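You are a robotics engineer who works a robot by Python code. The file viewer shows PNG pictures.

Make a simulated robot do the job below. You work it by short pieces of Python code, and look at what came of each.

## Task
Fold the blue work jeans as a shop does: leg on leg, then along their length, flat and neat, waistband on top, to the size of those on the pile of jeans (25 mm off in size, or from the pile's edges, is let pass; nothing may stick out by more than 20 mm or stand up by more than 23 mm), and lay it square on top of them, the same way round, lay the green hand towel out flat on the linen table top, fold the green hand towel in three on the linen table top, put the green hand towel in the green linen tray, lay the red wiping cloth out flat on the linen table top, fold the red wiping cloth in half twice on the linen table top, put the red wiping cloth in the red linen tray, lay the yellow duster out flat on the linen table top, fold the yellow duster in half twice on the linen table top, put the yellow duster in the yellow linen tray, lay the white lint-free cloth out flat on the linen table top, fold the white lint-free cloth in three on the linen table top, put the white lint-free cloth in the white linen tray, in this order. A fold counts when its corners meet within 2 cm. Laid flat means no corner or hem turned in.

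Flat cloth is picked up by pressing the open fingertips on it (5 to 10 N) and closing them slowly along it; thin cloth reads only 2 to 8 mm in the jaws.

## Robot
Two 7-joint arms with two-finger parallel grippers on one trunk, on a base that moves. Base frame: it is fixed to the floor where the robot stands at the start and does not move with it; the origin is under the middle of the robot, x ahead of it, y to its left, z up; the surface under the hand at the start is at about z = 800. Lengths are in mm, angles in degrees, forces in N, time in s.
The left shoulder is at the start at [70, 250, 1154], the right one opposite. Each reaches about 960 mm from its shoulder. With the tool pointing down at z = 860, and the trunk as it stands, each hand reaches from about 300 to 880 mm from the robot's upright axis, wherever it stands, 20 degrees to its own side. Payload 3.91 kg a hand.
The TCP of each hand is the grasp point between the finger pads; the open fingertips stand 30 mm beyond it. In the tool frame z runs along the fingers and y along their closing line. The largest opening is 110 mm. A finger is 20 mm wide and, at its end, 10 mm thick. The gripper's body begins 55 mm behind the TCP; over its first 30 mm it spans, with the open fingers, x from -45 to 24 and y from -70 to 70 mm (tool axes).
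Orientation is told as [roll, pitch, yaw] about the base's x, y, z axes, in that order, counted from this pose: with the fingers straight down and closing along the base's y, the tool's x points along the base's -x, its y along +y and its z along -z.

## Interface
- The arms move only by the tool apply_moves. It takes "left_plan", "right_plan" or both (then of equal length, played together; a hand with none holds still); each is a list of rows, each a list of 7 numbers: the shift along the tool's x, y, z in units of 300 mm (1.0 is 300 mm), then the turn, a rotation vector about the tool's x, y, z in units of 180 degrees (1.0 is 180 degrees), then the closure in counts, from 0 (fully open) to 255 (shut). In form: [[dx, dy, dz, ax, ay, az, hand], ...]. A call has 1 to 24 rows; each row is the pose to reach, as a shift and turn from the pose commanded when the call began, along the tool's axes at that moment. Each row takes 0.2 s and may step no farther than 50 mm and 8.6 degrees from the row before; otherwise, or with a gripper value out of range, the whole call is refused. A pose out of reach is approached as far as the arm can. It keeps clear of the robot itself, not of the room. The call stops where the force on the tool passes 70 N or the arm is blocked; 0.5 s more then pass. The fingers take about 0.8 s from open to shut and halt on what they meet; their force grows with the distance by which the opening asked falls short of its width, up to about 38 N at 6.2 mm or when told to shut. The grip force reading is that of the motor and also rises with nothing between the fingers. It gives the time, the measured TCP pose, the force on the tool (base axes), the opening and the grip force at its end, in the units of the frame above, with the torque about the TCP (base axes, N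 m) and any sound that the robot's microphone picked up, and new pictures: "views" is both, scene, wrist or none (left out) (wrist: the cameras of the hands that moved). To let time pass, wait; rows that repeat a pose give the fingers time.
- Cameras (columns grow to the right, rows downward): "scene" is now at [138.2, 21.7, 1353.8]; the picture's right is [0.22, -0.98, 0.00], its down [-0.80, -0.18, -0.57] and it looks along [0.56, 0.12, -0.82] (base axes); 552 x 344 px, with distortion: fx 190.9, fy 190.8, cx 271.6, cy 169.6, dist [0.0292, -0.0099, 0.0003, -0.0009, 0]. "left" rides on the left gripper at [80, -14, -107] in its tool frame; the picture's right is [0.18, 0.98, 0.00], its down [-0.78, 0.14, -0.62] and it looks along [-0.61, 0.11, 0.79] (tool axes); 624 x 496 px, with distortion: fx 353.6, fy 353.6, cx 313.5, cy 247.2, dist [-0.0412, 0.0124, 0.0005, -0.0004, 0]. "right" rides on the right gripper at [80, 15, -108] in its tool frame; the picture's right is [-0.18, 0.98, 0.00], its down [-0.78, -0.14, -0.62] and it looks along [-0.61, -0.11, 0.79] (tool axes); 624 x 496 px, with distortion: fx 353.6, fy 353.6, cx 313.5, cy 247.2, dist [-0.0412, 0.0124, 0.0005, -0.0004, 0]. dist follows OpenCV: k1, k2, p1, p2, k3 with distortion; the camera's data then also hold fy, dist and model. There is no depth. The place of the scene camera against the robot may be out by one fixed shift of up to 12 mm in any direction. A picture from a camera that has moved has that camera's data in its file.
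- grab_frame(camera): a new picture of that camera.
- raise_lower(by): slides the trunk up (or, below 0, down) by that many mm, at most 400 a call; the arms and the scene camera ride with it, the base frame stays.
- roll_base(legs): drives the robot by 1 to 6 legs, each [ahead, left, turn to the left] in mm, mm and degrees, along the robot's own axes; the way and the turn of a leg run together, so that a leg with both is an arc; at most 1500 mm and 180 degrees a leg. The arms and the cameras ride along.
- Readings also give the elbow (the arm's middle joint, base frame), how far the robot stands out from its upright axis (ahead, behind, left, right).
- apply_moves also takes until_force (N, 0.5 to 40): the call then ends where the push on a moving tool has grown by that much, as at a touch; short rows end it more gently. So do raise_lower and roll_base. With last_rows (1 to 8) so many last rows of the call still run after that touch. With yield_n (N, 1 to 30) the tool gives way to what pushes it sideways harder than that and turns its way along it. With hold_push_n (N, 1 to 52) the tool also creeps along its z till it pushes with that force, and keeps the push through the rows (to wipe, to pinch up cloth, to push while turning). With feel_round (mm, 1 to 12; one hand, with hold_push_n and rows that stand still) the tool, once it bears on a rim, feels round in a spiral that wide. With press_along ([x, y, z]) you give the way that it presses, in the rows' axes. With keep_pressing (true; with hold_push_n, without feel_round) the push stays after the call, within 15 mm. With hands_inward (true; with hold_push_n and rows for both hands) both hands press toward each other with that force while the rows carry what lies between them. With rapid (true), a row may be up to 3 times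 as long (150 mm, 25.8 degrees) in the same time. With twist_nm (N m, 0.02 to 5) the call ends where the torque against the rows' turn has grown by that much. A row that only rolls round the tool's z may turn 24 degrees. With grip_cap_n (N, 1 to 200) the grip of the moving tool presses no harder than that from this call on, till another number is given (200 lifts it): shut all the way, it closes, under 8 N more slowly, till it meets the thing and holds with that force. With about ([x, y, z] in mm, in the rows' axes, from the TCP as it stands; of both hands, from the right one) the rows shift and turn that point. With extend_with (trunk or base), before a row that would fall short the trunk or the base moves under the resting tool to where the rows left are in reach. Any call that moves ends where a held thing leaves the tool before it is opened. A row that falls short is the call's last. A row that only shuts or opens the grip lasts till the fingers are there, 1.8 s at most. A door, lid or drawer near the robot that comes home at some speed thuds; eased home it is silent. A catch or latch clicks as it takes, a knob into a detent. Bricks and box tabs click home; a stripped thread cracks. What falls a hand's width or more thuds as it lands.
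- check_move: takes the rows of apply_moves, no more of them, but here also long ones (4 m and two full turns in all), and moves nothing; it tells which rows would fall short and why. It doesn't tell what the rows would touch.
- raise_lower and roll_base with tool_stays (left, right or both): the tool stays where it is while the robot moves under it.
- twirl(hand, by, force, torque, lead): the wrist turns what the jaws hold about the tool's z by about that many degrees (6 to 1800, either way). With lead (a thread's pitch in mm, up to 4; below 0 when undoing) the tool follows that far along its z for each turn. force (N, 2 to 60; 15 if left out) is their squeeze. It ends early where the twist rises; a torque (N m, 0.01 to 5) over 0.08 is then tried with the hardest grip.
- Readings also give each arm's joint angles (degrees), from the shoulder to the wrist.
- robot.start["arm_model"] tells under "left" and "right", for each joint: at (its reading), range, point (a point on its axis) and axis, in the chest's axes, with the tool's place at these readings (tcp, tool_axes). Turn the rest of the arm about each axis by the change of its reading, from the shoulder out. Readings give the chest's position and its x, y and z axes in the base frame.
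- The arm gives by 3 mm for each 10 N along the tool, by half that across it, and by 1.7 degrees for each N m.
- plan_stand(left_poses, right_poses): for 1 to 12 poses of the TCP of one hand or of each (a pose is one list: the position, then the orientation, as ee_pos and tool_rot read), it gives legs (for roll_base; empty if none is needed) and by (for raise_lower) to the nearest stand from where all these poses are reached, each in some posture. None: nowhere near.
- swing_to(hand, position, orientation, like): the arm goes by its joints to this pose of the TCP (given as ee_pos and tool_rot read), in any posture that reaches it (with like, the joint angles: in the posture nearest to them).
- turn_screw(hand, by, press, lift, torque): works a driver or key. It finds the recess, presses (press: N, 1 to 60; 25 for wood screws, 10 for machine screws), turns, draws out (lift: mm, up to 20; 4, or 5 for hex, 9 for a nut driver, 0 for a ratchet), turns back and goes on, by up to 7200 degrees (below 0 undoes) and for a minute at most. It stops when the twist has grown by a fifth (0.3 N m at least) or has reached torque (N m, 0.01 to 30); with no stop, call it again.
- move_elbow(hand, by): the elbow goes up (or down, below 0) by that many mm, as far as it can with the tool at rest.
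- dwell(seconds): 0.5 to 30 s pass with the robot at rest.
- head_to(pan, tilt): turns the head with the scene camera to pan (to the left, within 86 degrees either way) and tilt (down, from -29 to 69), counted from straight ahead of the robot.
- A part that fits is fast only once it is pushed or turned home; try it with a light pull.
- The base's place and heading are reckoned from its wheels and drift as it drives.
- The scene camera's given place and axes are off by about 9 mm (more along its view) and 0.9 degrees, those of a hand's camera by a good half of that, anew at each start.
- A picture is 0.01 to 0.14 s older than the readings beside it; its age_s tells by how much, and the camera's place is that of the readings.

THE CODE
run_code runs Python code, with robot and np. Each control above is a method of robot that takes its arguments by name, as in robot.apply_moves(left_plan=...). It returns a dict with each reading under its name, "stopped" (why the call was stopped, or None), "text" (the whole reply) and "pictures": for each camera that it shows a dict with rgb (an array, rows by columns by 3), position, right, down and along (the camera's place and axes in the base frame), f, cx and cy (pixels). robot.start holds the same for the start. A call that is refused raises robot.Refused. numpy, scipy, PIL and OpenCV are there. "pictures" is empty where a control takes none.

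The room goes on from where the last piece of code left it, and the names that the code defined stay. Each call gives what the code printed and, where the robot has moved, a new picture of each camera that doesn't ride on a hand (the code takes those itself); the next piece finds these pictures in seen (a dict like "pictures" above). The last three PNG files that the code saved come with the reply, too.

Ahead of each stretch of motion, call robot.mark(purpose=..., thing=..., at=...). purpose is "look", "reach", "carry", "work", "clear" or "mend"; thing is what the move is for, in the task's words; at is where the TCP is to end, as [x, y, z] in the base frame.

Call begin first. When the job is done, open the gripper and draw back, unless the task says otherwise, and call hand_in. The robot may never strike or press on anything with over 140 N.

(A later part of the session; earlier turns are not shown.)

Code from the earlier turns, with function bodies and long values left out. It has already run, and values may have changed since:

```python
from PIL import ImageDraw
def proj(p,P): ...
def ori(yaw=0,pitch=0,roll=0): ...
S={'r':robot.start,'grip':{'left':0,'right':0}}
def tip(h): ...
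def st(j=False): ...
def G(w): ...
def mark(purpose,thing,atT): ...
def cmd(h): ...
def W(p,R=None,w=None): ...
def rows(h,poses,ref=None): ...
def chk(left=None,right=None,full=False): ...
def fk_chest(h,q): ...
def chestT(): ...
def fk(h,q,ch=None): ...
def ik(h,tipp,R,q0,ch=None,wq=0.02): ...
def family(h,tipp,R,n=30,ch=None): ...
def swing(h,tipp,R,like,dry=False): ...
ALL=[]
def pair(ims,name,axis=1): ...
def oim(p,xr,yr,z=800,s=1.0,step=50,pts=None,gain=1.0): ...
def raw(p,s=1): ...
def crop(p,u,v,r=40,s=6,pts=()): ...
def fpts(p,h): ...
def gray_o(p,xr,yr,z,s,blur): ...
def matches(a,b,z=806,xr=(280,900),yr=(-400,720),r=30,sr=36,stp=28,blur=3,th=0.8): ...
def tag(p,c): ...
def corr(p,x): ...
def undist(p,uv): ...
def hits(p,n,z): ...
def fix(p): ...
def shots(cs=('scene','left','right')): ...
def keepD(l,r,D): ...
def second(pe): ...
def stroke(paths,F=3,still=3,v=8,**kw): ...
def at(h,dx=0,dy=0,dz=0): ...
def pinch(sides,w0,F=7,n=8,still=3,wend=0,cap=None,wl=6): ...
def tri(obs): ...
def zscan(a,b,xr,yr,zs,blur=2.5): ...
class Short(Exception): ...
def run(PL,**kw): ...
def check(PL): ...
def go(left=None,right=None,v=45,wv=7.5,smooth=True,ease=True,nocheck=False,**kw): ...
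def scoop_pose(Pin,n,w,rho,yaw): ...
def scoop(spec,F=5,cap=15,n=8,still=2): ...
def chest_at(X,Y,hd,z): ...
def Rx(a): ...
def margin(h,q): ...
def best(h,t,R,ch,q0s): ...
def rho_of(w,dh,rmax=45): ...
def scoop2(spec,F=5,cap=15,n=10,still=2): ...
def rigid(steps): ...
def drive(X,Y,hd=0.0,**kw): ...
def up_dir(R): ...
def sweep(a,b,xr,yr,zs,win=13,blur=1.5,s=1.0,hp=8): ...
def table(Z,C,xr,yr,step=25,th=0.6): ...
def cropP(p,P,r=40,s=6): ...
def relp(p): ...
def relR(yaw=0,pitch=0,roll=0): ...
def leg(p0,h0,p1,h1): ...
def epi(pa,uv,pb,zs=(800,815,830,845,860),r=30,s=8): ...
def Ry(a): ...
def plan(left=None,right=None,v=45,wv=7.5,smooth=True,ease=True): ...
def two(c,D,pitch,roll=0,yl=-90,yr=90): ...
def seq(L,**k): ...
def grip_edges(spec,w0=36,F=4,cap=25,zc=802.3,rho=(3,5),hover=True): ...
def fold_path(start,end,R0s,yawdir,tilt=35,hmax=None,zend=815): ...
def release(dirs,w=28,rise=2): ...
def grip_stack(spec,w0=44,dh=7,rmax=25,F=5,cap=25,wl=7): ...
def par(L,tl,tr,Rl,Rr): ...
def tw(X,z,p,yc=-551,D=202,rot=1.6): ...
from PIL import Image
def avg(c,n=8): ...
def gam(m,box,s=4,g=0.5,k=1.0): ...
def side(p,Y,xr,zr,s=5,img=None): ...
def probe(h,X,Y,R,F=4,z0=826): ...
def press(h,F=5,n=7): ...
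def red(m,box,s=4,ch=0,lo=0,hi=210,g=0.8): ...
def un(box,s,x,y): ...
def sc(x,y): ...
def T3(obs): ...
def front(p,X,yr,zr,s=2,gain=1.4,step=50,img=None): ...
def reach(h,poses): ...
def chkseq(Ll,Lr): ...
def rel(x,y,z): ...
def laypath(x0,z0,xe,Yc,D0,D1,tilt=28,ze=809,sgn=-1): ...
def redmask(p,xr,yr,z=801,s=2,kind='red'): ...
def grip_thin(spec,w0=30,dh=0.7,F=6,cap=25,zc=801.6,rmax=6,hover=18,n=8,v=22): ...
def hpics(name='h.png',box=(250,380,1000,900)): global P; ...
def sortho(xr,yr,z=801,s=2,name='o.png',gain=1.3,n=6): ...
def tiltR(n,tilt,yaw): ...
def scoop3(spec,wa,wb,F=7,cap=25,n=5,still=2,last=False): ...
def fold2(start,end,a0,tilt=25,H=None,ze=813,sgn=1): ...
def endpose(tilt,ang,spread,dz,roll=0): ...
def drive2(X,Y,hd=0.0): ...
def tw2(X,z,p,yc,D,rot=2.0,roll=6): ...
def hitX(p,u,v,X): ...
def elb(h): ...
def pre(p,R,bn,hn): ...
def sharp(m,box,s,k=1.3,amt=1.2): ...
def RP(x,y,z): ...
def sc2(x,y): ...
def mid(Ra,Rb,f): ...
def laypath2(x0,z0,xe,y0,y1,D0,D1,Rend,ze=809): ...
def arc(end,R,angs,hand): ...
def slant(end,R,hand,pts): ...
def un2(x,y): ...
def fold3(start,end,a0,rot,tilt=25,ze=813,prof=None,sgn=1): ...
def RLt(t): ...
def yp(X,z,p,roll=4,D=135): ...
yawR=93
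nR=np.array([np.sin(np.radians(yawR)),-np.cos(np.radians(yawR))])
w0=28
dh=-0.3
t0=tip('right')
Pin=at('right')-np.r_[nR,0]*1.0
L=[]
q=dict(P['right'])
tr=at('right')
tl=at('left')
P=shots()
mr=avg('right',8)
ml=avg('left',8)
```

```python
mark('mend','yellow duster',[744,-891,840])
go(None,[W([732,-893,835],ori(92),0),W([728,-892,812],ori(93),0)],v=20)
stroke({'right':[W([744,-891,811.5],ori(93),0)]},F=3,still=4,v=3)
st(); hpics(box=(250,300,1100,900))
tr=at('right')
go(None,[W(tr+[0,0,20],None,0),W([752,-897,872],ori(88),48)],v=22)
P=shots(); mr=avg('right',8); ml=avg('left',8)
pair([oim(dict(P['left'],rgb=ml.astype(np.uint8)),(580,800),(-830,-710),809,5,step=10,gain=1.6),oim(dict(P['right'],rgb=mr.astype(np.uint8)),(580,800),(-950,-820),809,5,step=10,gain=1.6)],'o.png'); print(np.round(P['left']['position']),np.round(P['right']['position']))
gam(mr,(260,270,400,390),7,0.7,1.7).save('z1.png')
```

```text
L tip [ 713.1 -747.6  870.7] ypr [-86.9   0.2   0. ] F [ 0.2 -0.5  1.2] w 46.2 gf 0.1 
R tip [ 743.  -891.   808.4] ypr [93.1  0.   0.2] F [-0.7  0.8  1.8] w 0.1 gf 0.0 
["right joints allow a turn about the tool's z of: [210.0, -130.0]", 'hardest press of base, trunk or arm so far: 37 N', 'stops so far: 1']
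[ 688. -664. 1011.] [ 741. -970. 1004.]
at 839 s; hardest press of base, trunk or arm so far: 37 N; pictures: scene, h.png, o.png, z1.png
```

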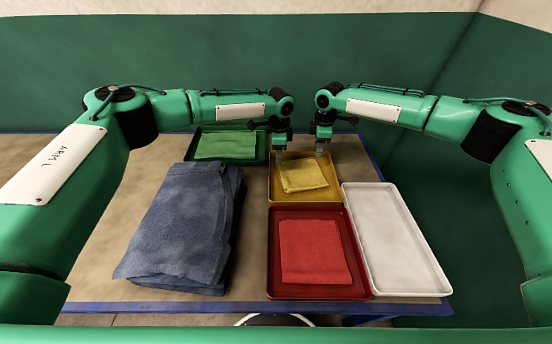

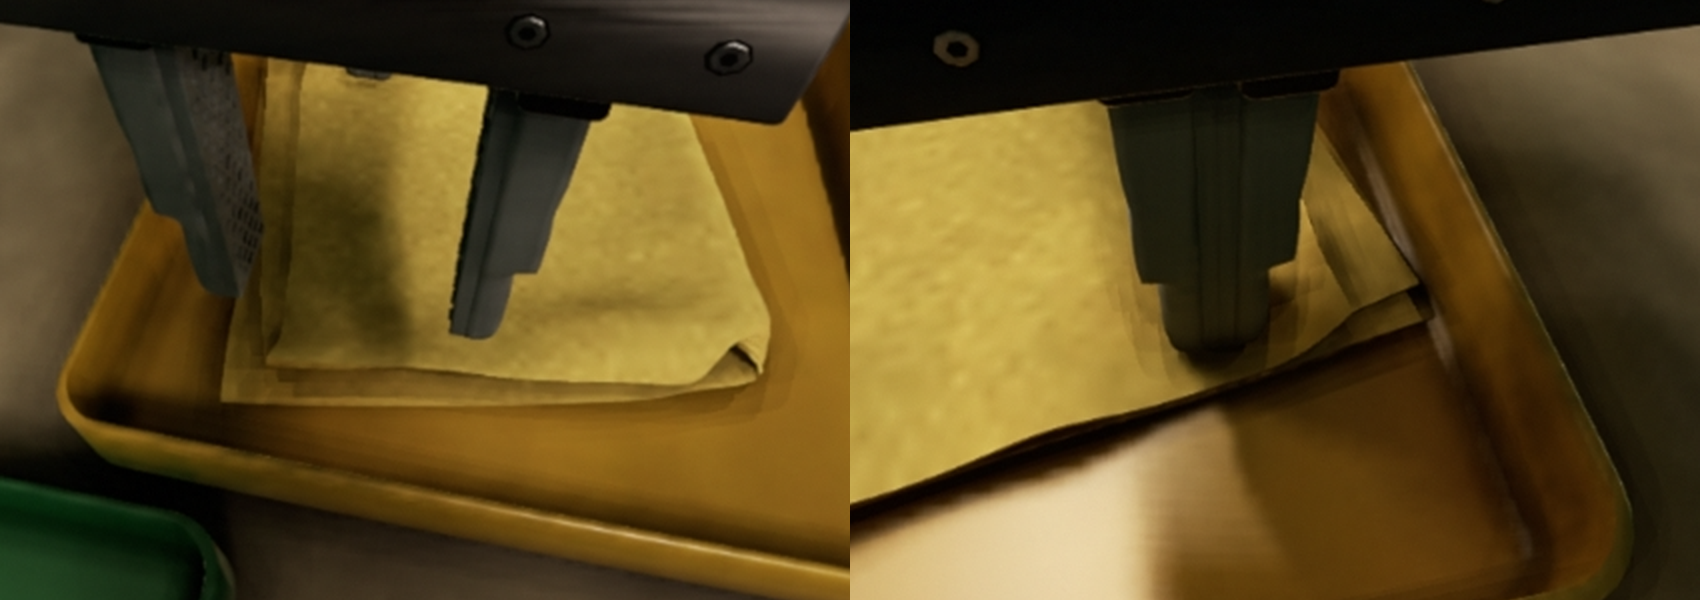

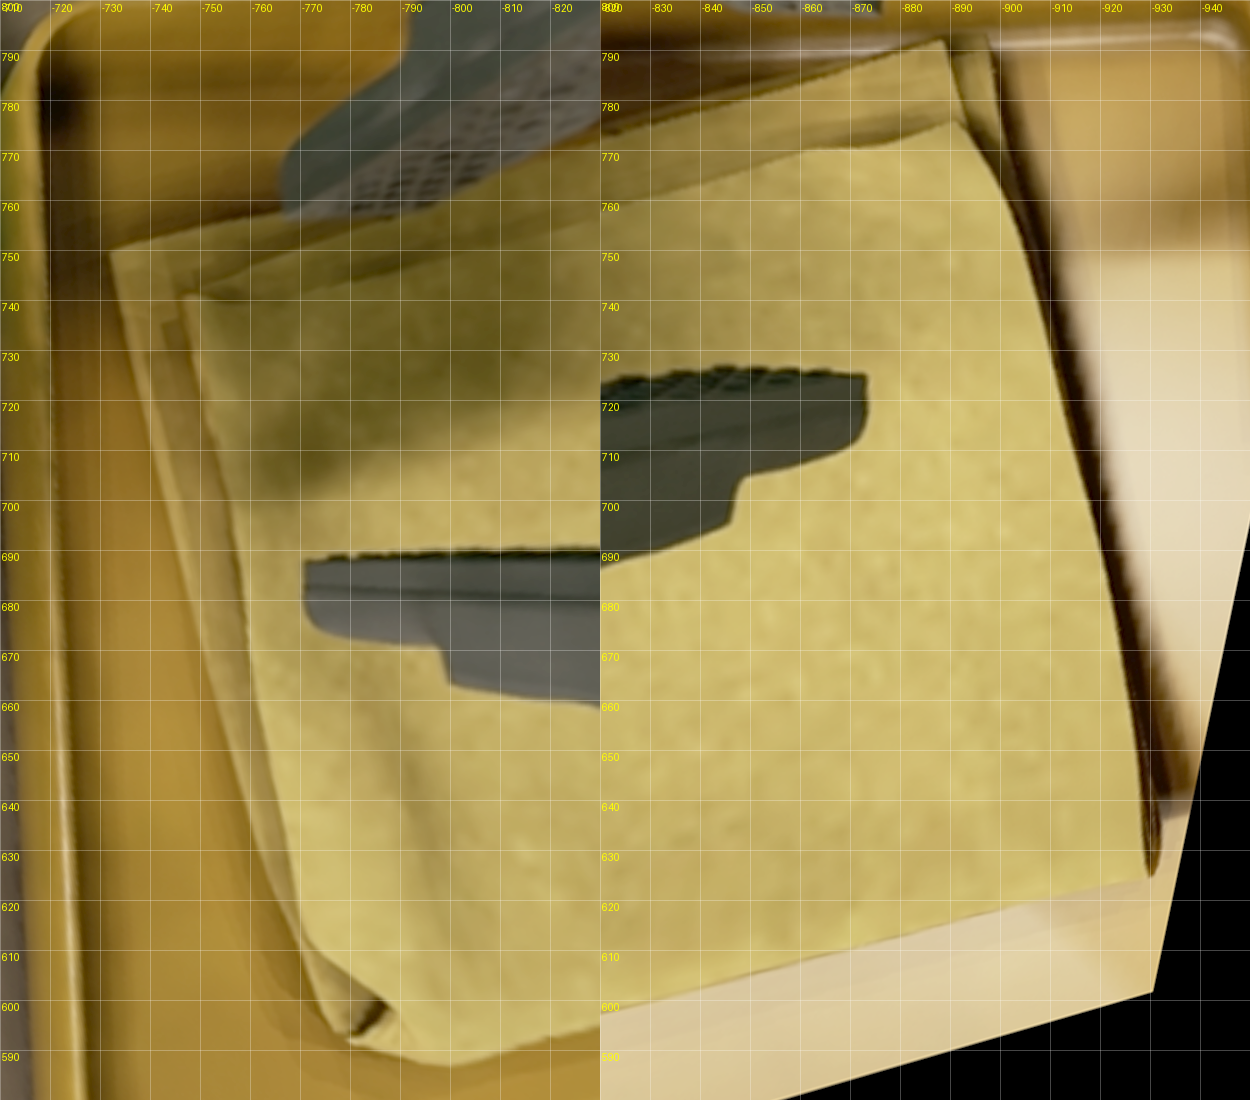

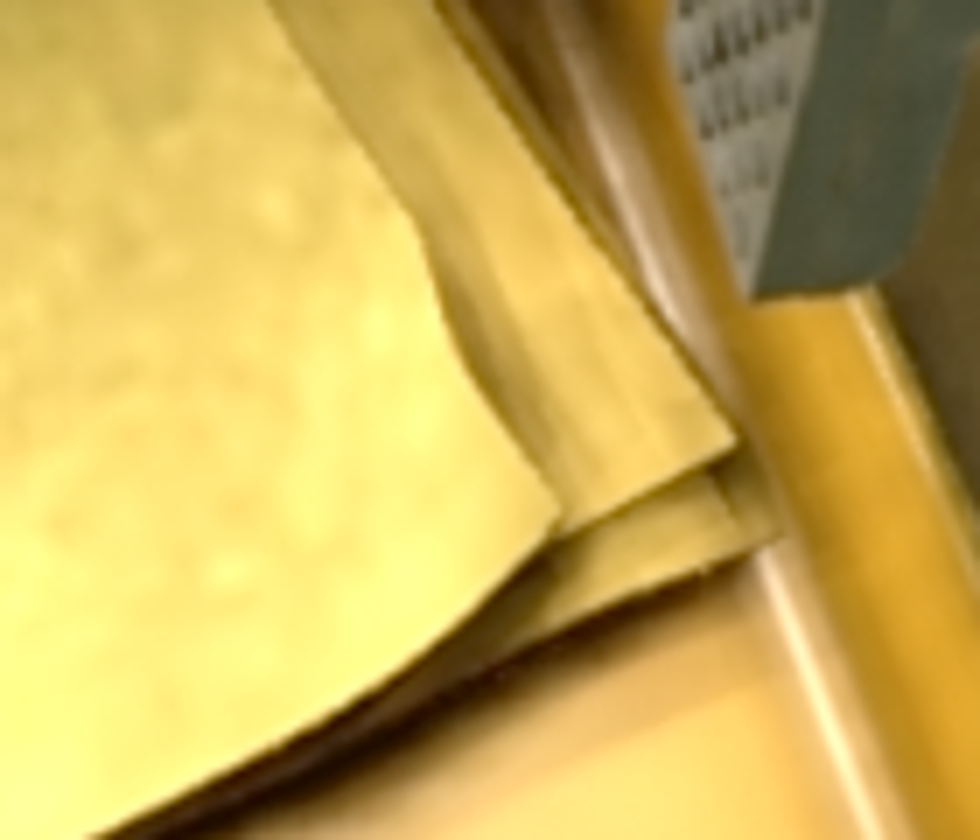

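```python
mark('mend','yellow duster',[759,-888,840])
go([W([720,-768,838],ori(-79),0),W([722,-770,812],ori(-77),0)],[W([750,-890,838],ori(101),0),W([750,-888,812],ori(103),0)],v=20)
stroke({'left':[W([739,-767.5,811.5],ori(-82.5),0),W([756,-766.7,811.5],ori(-88),0)],'right':[W([754.5,-888,811.5],ori(97.5),0),W([759,-888,811.5],ori(92),0)]},F=3,still=4,v=5)
st(); hpics(box=(250,300,1100,900))
tr=at('right'); tl=at('left')
mark('clear','yellow duster',[752,-897,900])
go([W(tl+[0,0,20],None,0),W([735,-748,874],ori(-87),48)],[W(tr+[0,0,20],None,0),W([762,-897,874],ori(88),50)],v=22)
P=shots(); mr=avg('right',8); ml=avg('left',8)
pair([oim(dict(P['left'],rgb=ml.astype(np.uint8)),(590,810),(-830,-710),809,5,step=10,gain=1.6),oim(dict(P['right'],rgb=mr.astype(np.uint8)),(590,810),(-950,-820),809,5,step=10,gain=1.6)],'o.png'); print(np.round(P['left']['position']),np.round(P['right']['position']))
gam(mr,(260,270,400,390),7,0.7,1.7).save('z1.png')
```

```text
L tip [ 756.  -767.8  807.6] ypr [-88.    0.1   0.2] F [-0.8 -0.7  3. ] w 0.1 gf 14.9 
R tip [ 758.6 -889.9  808.6] ypr [92.5  0.1  0.3] F [-0.1 -0.9  4. ] w 0.0 gf 16.5 
["left joints allow a turn about the tool's z of: [130.0, -150.0]", "right joints allow a turn about the tool's z of: [150.0, -120.0]", 'hardest press of base, trunk or arm so far: 37 N', 'stops so far: 1']
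[ 710. -663. 1015.] [ 749. -970. 1007.]
at 846 s; hardest press of base, trunk or arm so far: 37 N; pictures: scene, h.png, o.png, z1.png
```

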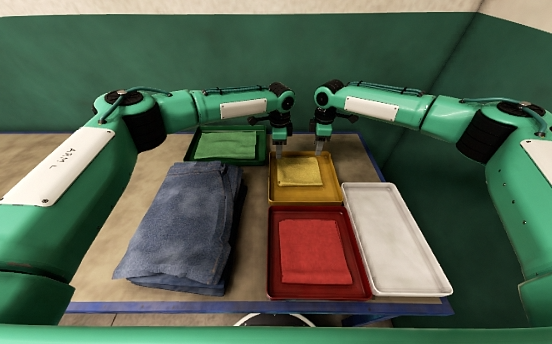

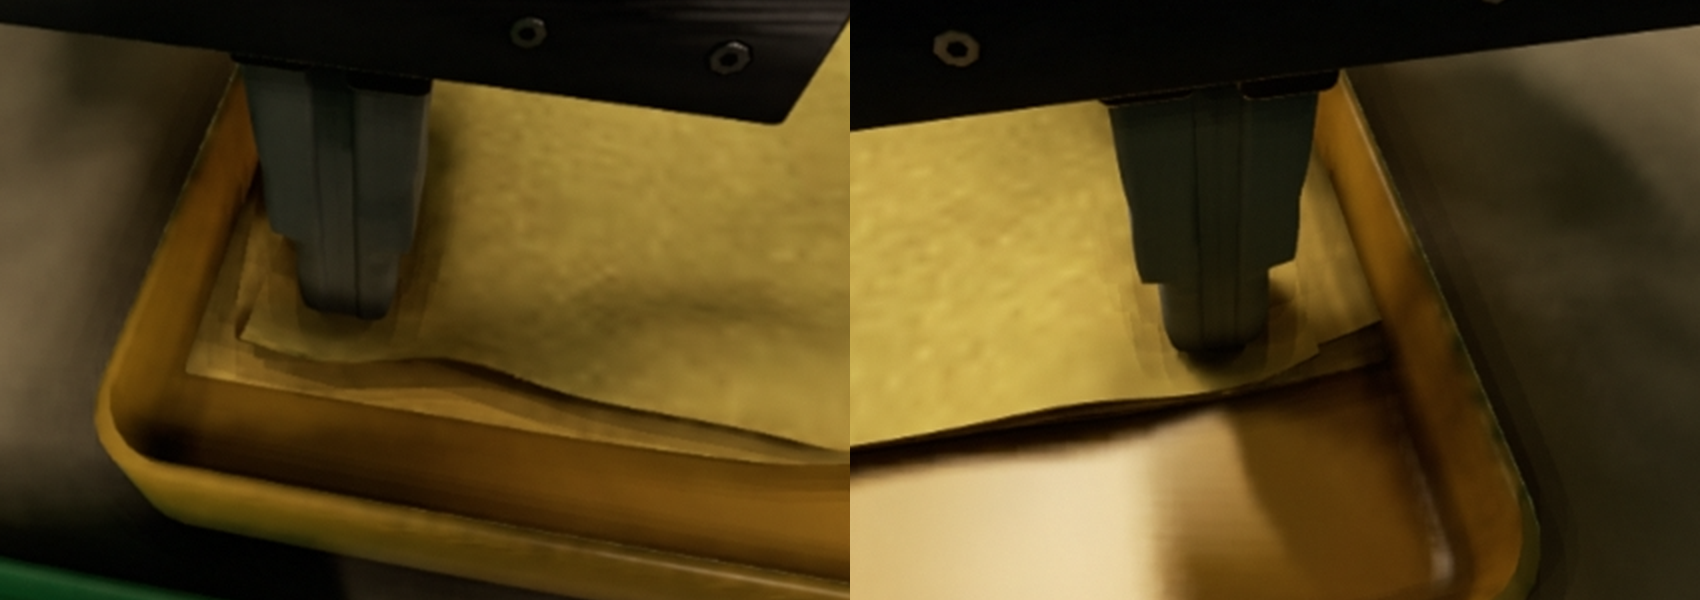

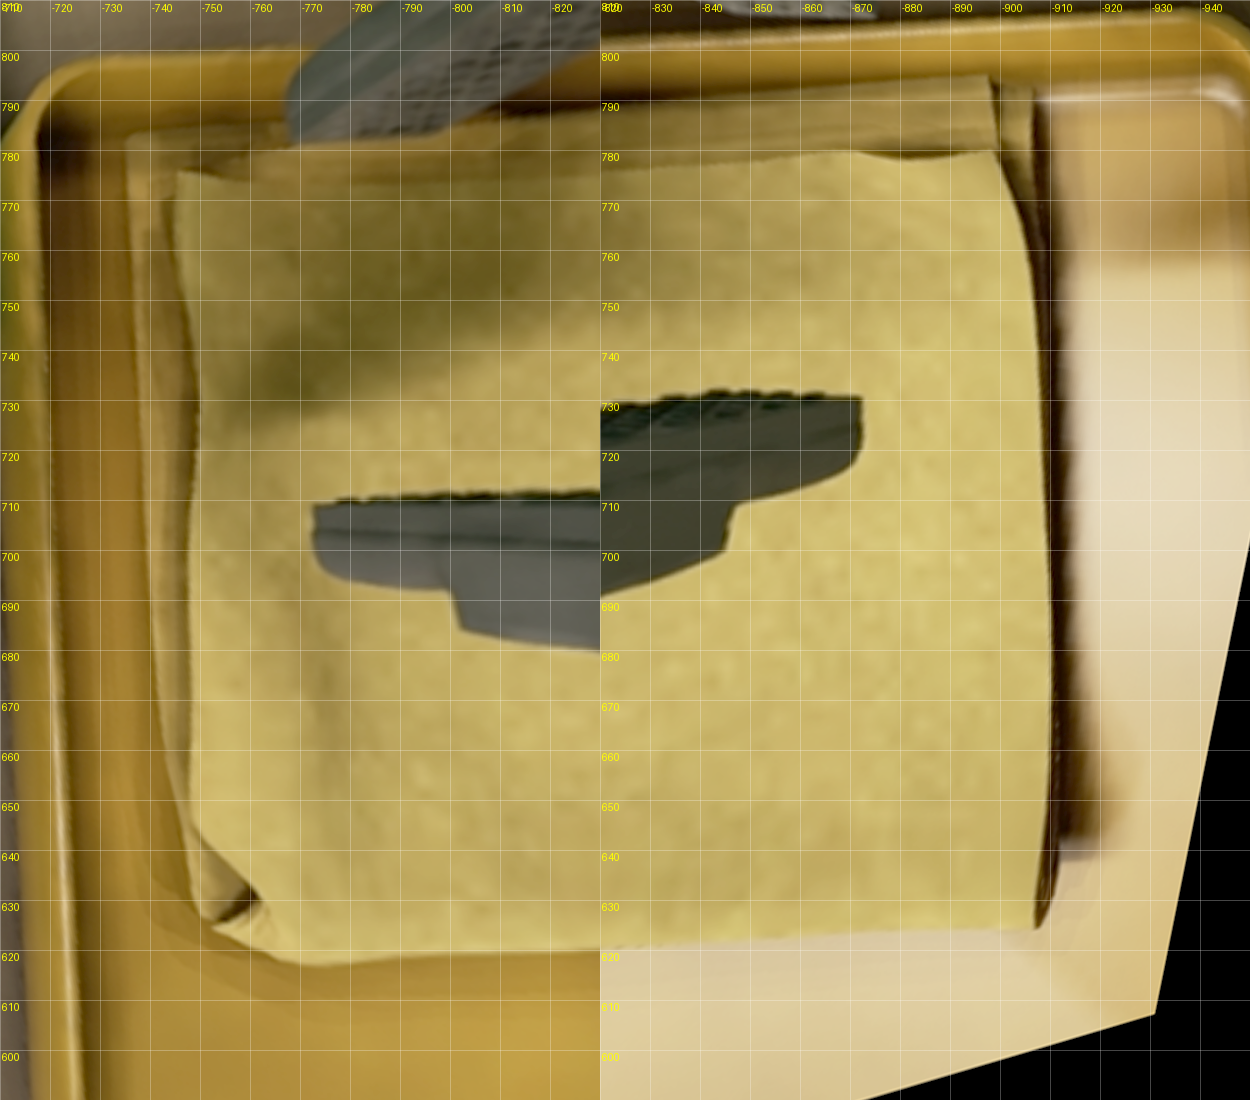

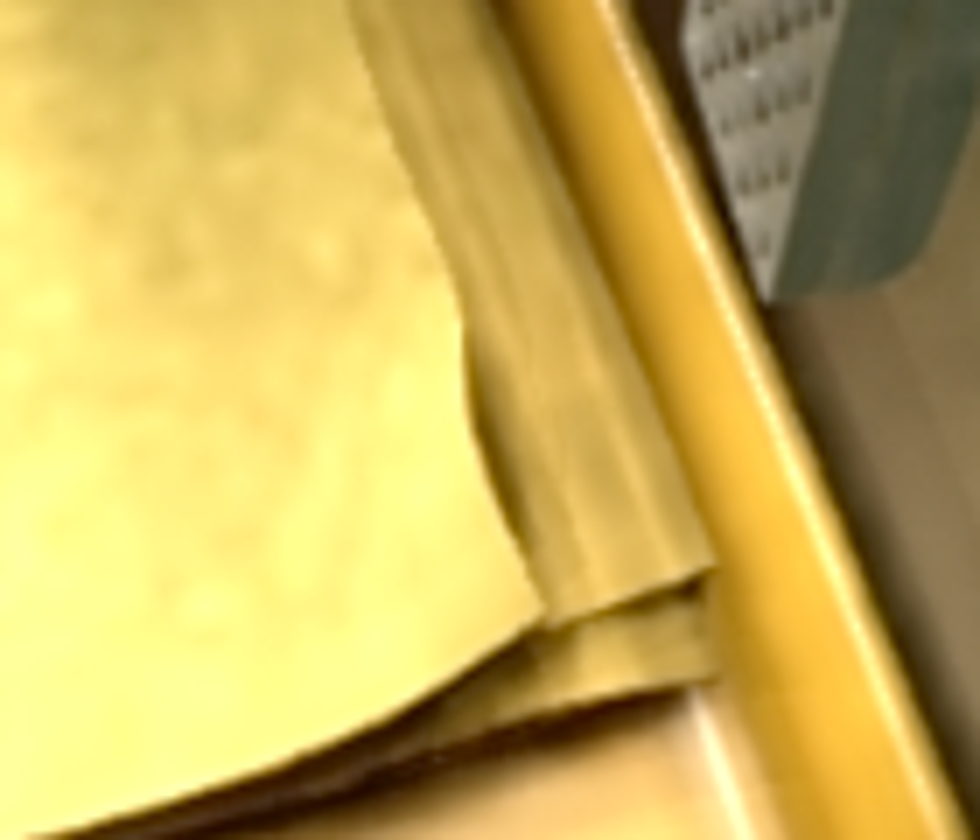

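```python
idx=[i for i,p in enumerate(ALL) if p['cam']=='right' and p['position'][1]<-800 and i<len(ALL)-80]
for i in idx: print(i,np.round(ALL[i]['position']),np.round(ALL[i]['hand']['right'][0]),ALL[i]['w']['right'])
print(len(ALL))
```

```text
199 [ 761. -834.  986.] [ 804. -727.  917.] 30.4
217 [ 768. -847.  980.] [ 802. -735.  914.] 99.7
327 [  455. -1005.  1227.] [ 498. -914. 1137.] 6.5
331 [  273. -1026.   935.] [ 326. -940.  846.] 6.6
335 [  410. -1062.  1024.] [ 420. -961.  935.] 90.5
571
at 846 s; hardest press of base, trunk or arm so far: 37 N; pictures: none, as the robot has not moved
```

```python
ims=[]
for i,c in ((331,[483,-950,810.]),(335,[483,-950,810.]),(327,[500,-925,975.])):
    p=fix(ALL[i]) if False else ALL[i]
    u,v=[float(np.ravel(x)[0]) for x in proj(p,np.array([c]))]
    D_=np.linalg.norm(p['position']-c); r_=int(353*50/D_)
    im=Image.fromarray(np.clip((p['rgb']/255*1.6)**0.5*255,0,255).astype(np.uint8)).crop((int(u-r_),int(v-r_),int(u+r_),int(v+r_))).rotate(180).resize((620,620),Image.BICUBIC); ims.append(im)
pair(ims,'m.png')
```

```text
at 846 s; hardest press of base, trunk or arm so far: 37 N; pictures: m.png
```

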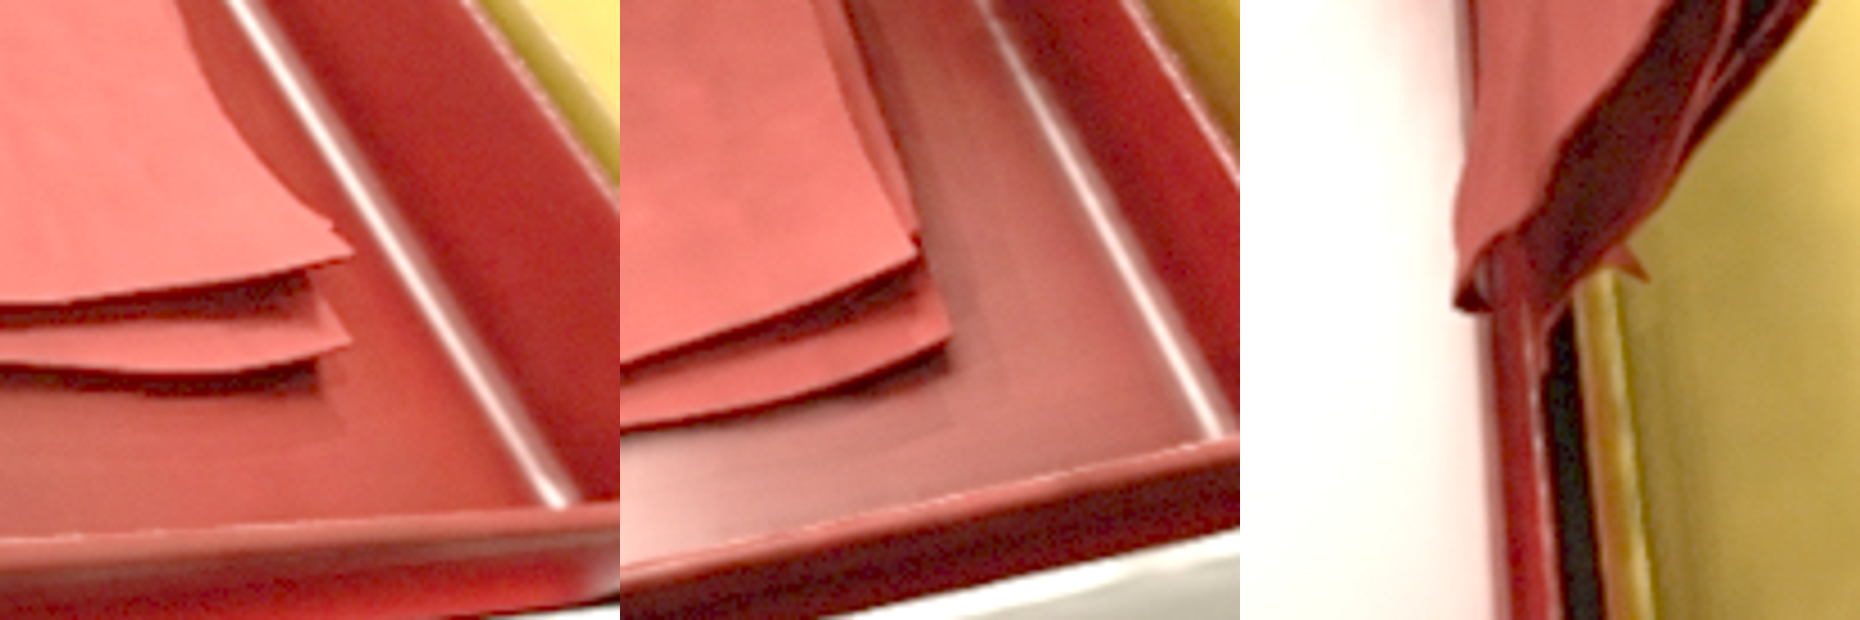

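```python
mark('look','red wiping cloth',[476,-919,840])
Ll=[W([690,-720,930],ori(-80),48),W([600,-650,990],ori(-70),48),W([540,-600,1010],ori(-60),48)]
Lr=[W([700,-900,895],ori(88),30),W([520,-916,880],ori(90),0),W([477,-919,850],ori(90),0)]
go(Ll,Lr,v=40)
print(elb('right'),[l for l in S['r']['text'].split('\n') if 'stands out' in l])
go(None,[W([477,-919,815],ori(90),0)],v=15)
press('right',F=5,n=8); z1=tip('right')[2]
P=shots(('right',)); gam(avg('right',6),(200,240,460,420),4,0.6,1.6).save('z1.png')
go(None,[W([477,-919,824]),W([445,-921,824]),W([443,-921,815])],v=15)
press('right',F=5,n=8); z0=tip('right')[2]
print(elb('right'),[l for l in S['r']['text'].split('\n') if 'stands out' in l]); print(z1,z0)
```

```text
[  431.1948259  -1280.2326092   1141.07547628] ['stands out: [562.0, 290.0, 567.0, 604.0]']
right tip [ 477.06 -917.64  808.6 ] F [-0.5 -0.9  4.9]
L tip [ 539.4 -598.9 1010.1] ypr [-60.4  -0.1  -0.2] F [-0.1 -0.5 -0.1] w 48.0 gf 0.0 
R tip [ 477.1 -917.6  808.6] ypr [89.8 -0.1  0. ] F [-0.7 -0.8  4.9] w 0.0 gf 28.8 
["right joints allow a turn about the tool's z of: [180.0, -170.0]", 'hardest press of base, trunk or arm so far: 37 N', 'stops so far: 1']
right tip [ 443.25 -921.81  809.5 ] F [0.1 0.  4.7]
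L tip [ 539.4 -598.9 1010.1] ypr [-60.4  -0.1  -0.2] F [ 0.4 -0.5  0.1] w 48.0 gf 0.0 
R tip [ 443.3 -921.8  809.5] ypr [89.8  0.   0. ] F [ 0.1 -0.   4.7] w 0.0 gf 29.0 
["right joints allow a turn about the tool's z of: [180.0, -180.0]", 'hardest press of base, trunk or arm so far: 37 N', 'stops so far: 1']
[  423.8319205  -1284.65092711  1114.67772276] ['stands out: [562.0, 290.0, 567.0, 609.0]']
808.6000456926016 809.5000000000002
at 854 s; hardest press of base, trunk or arm so far: 37 N; pictures: scene, z1.png
```

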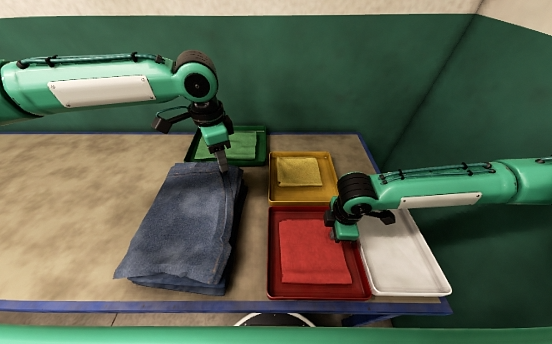

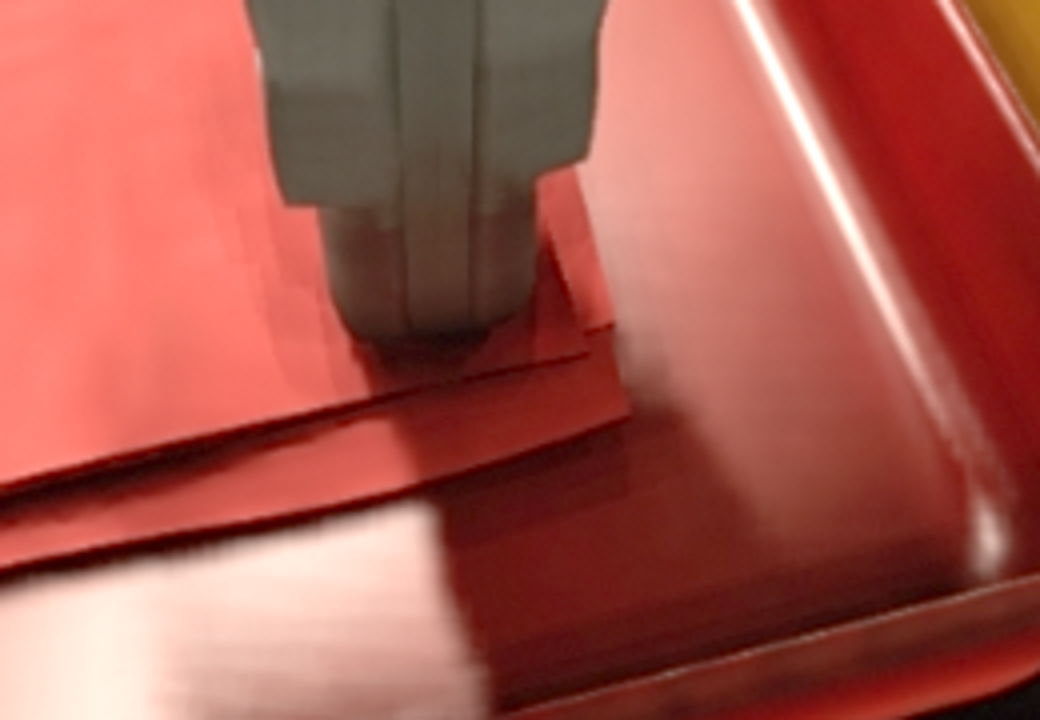

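```python
def probe(X,Y,h='right',yaw=90,zc=824,zt=814.5):
    t=at(h); go(*( [None,[W([t[0],t[1],zc]),W([X,Y,zc],ori(yaw)),W([X,Y,zt])]] if h=='right' else [[W([t[0],t[1],zc]),W([X,Y,zc],ori(yaw)),W([X,Y,zt])],None]),v=18)
    p,Rr=cmd(h); r=run({h:[(p,Rr,S['grip'][h])]*8},hold_push_n=5); print(np.round(tip(h),2),np.round(r[h+'_force'],1))
mark('look','red wiping cloth',[460,-865,840])
probe(462,-862)
```

```text
[ 460.55 -861.52  809.2 ] [ 0.6 -1.3  3.7]
at 858 s; hardest press of base, trunk or arm so far: 37 N; pictures: scene
```

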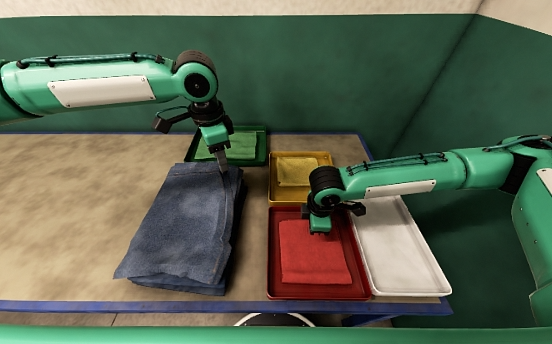

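```python
ims=[]
for i in range(290,336):
    p=ALL[i]
    if p['cam']!='right': continue
    im=Image.fromarray(np.clip((p['rgb']/255*1.4)**0.6*255,0,255).astype(np.uint8)).rotate(180).crop((100,180,600,470)).resize((450,261))
    ImageDraw.Draw(im).text((4,4),str(i)+str(np.round(p['hand']['right'][0]).astype(int)),fill=(255,255,0)); ims.append(im)
o=Image.new('RGB',(1800,261*((len(ims)+3)//4)))
for i,im in enumerate(ims): o.paste(im,(450*(i%4),261*(i//4)))
o.save('m.png')
```

```text
at 858 s; hardest press of base, trunk or arm so far: 37 N; pictures: m.png
```

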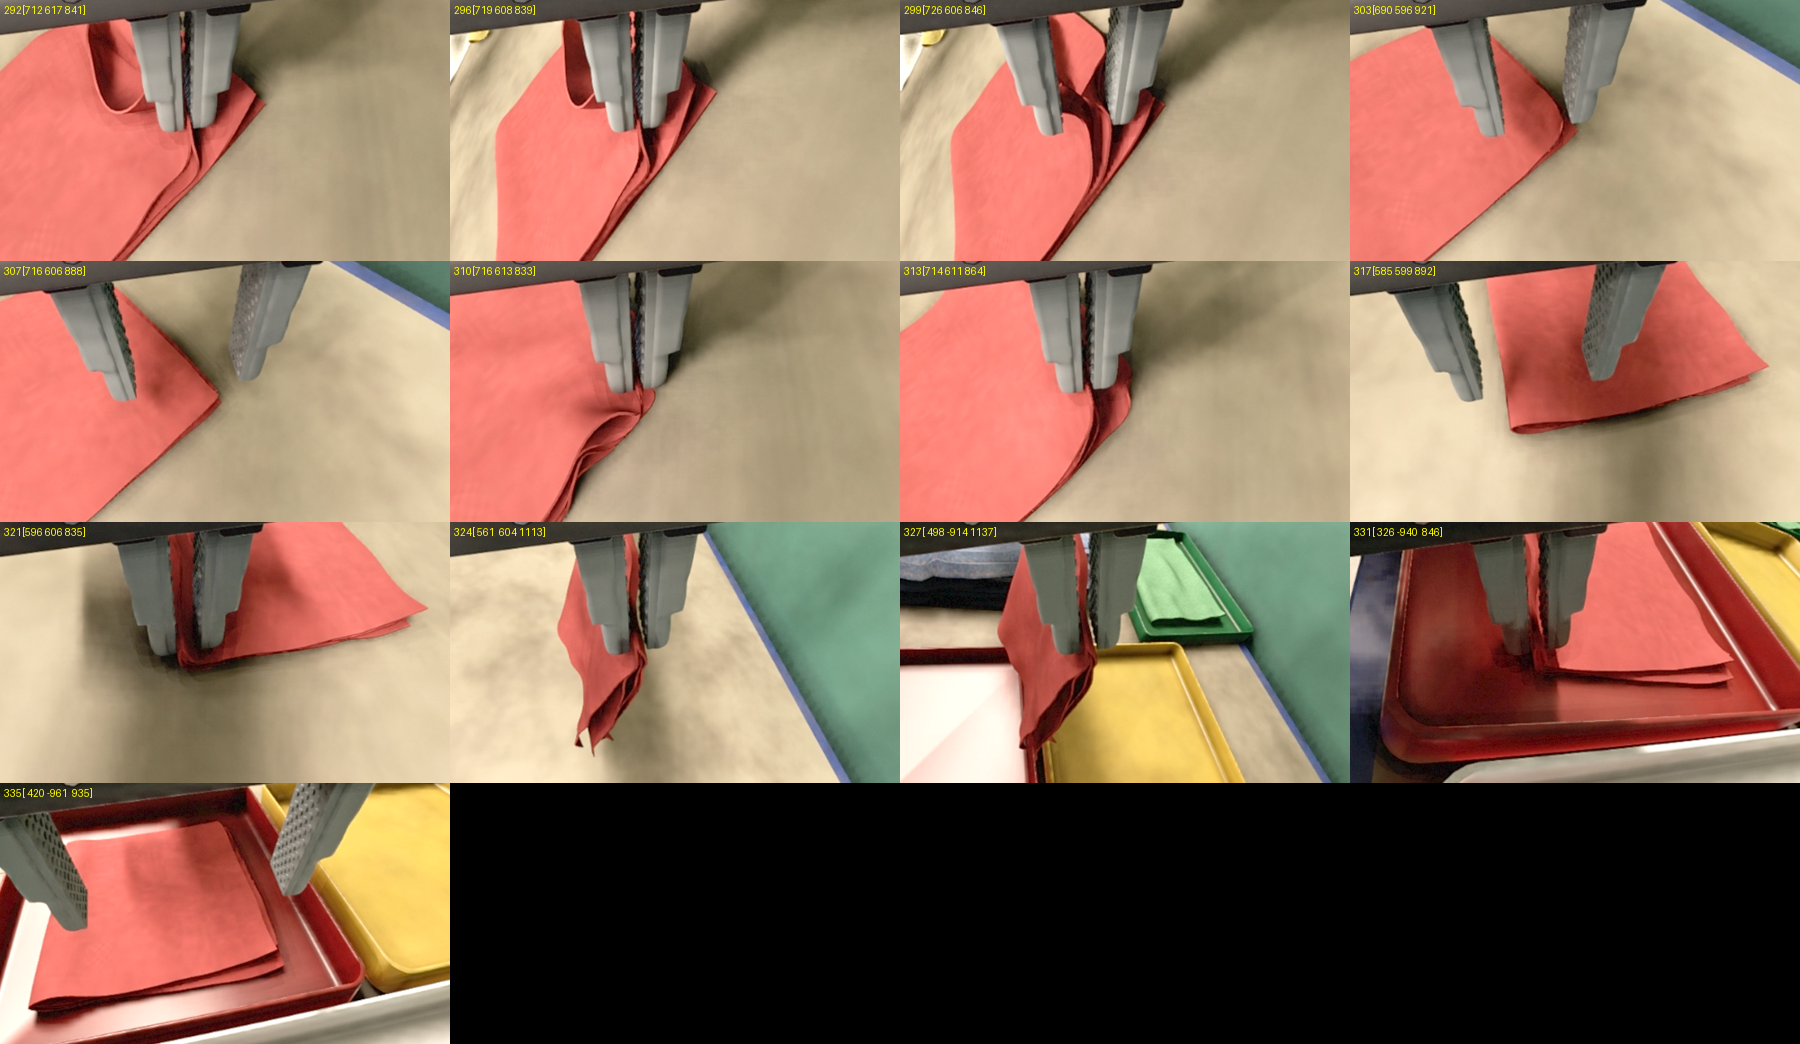

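```python
mark('look','red wiping cloth',[475,-926,840])
yawR=90; nR=np.array([1.0,0]); w0=51; dh=2.0
tR,RR=scoop_pose([456,-926,812],nR,w0,rho_of(w0,dh),yawR)
t=at('right')
go(None,[W([t[0],t[1],826]),W(tR+[-3,6,20],RR,w0),W(tR+[0,0,10],RR,w0),W(tR,RR,w0)],v=18)
hpics('h0.png',box=(200,380,1050,950))
scoop3({'right':(nR,dh,14,yawR)},w0,30,F=3,n=5,still=4)
st(); P=shots(('right',)); mr=avg('right',8); gam(mr,(200,220,470,440),4,0.55,1.7).save('z1.png'); print(elb('right'))
```

```text
L tip [ 539.5 -599.  1010.2] ypr [-60.4  -0.1  -0.2] F [0.5 0.  0.1] w 48.0 gf 0.1 
R tip [ 471.6 -927.2  807.4] ypr [89.6  0.1  3.5] F [ 1.1 -0.6  3.8] w 29.1 gf 0.5 
["right joints allow a turn about the tool's z of: [180.0, -160.0]", 'hardest press of base, trunk or arm so far: 37 N', 'stops so far: 1']
[  423.27217419 -1285.90676321  1110.43999183]
at 861 s; hardest press of base, trunk or arm so far: 37 N; pictures: scene, h0.png, z1.png
```

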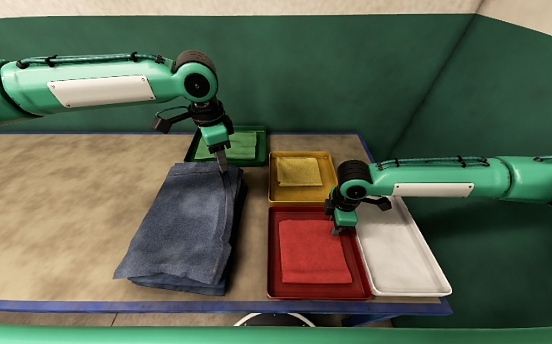

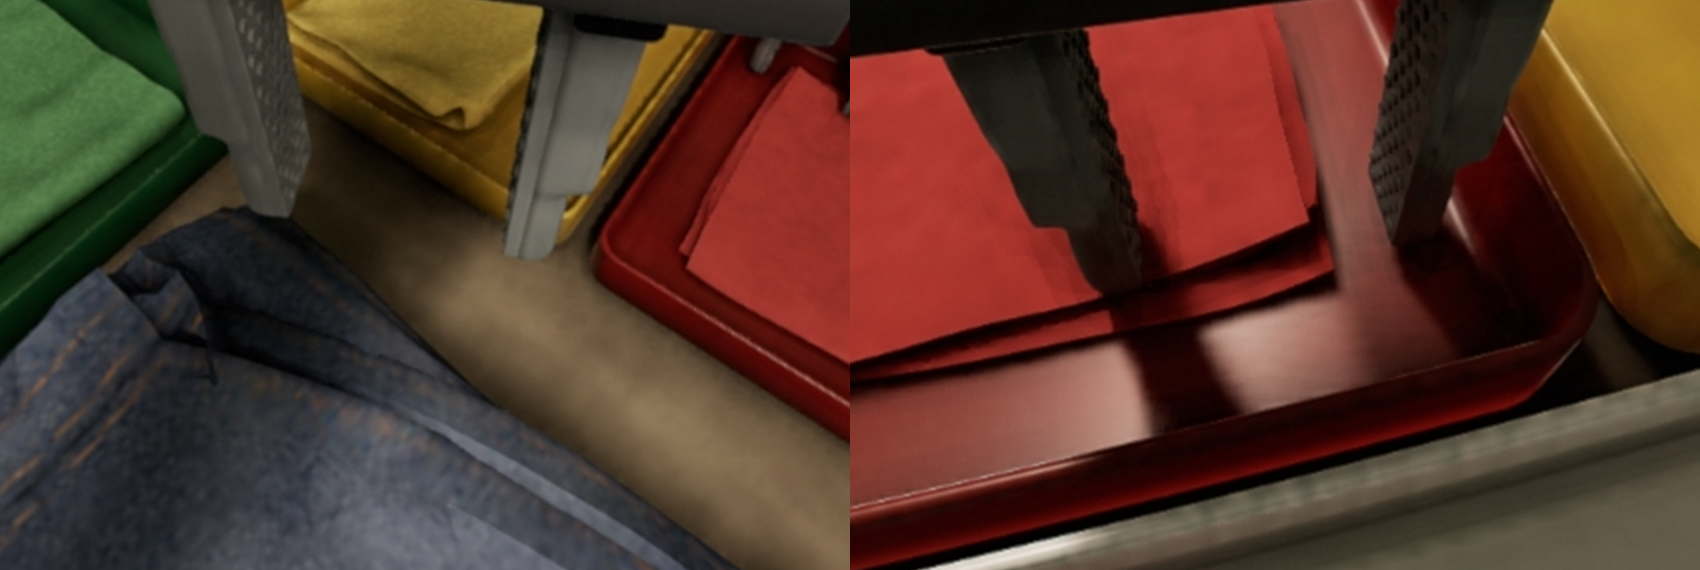

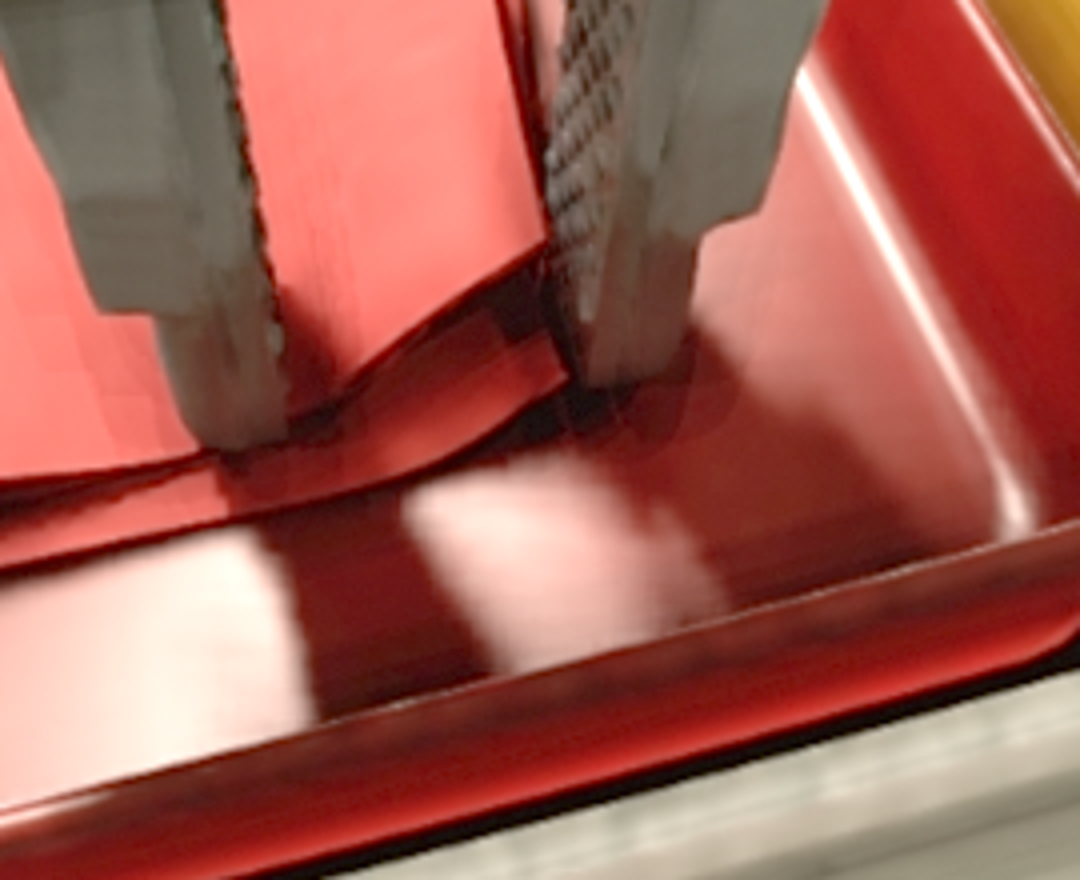

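```python
scoop3({'right':(nR,dh,14,yawR)},29.5,15,F=3,n=4,still=1)
st(); P=shots(('right',)); mr=avg('right',8); gam(mr,(230,230,430,410),5,0.5,2.0).save('z1.png')
oim(dict(P['right'],rgb=mr.astype(np.uint8)),(420,530),(-980,-880),806,8,step=10,gain=2.2).save('o.png')
```

```text
L tip [ 539.7 -599.  1010.1] ypr [-60.4  -0.1  -0.2] F [ 0.   0.  -0.2] w 48.0 gf 0.1 
R tip [ 465.2 -926.8  807.5] ypr [90.1  0.1  5.3] F [ 0.4 -0.1  3.1] w 13.8 gf 0.2 
["right joints allow a turn about the tool's z of: [180.0, -160.0]", 'hardest press of base, trunk or arm so far: 37 N', 'stops so far: 1']
at 863 s; hardest press of base, trunk or arm so far: 37 N; pictures: scene, z1.png, o.png
```

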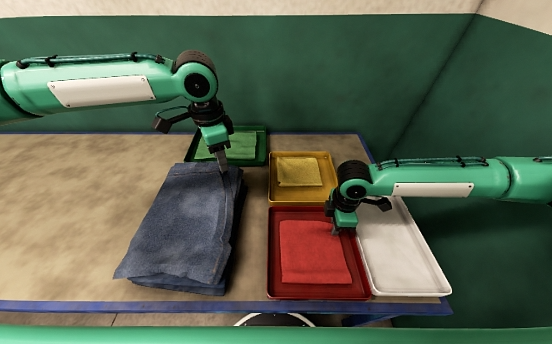

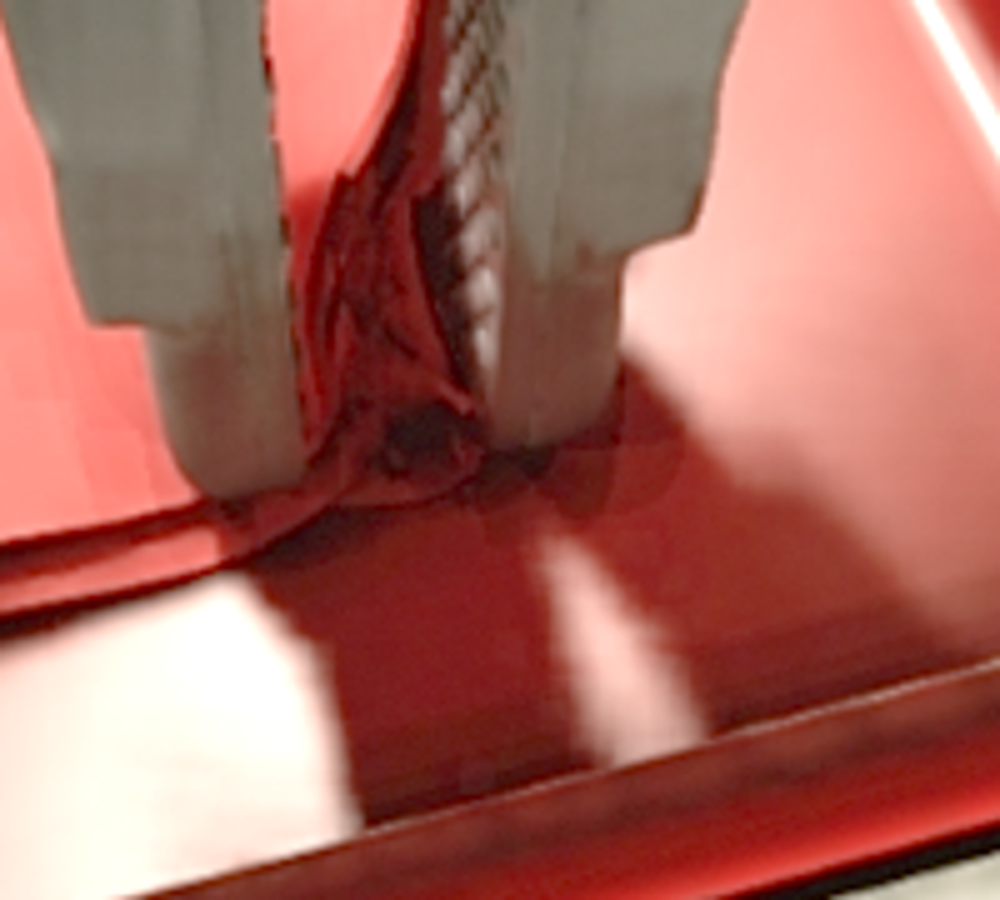

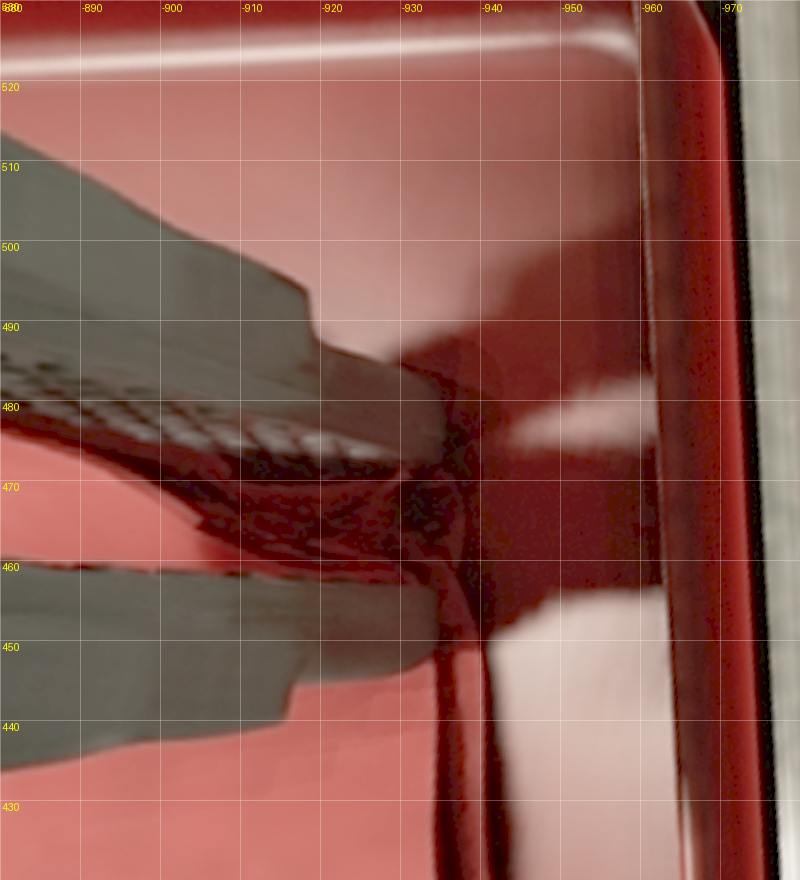

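```python
mr=avg('right',24)
a=mr[::-1,::-1][250:350,270:340,0]
a=np.clip((a-2)/50,0,1)**0.8*255
Image.fromarray(a.astype(np.uint8)).resize((840,1200),Image.BICUBIC).save('z1.png')
ml=avg('left',12); P=shots(('left','scene'))
u,v=[float(np.ravel(x)[0]) for x in proj(P['left'],np.array([[467,-915,820.]]))]; print(u,v)
gam(ml,(int(623-u-45),int(495-v-30),int(623-u+45),int(495-v+50)),10,0.6,1.8).save('z2.png')
```

```text
110.0321980016646 258.7703928169847
at 863 s; hardest press of base, trunk or arm so far: 37 N; pictures: z1.png, z2.png
```

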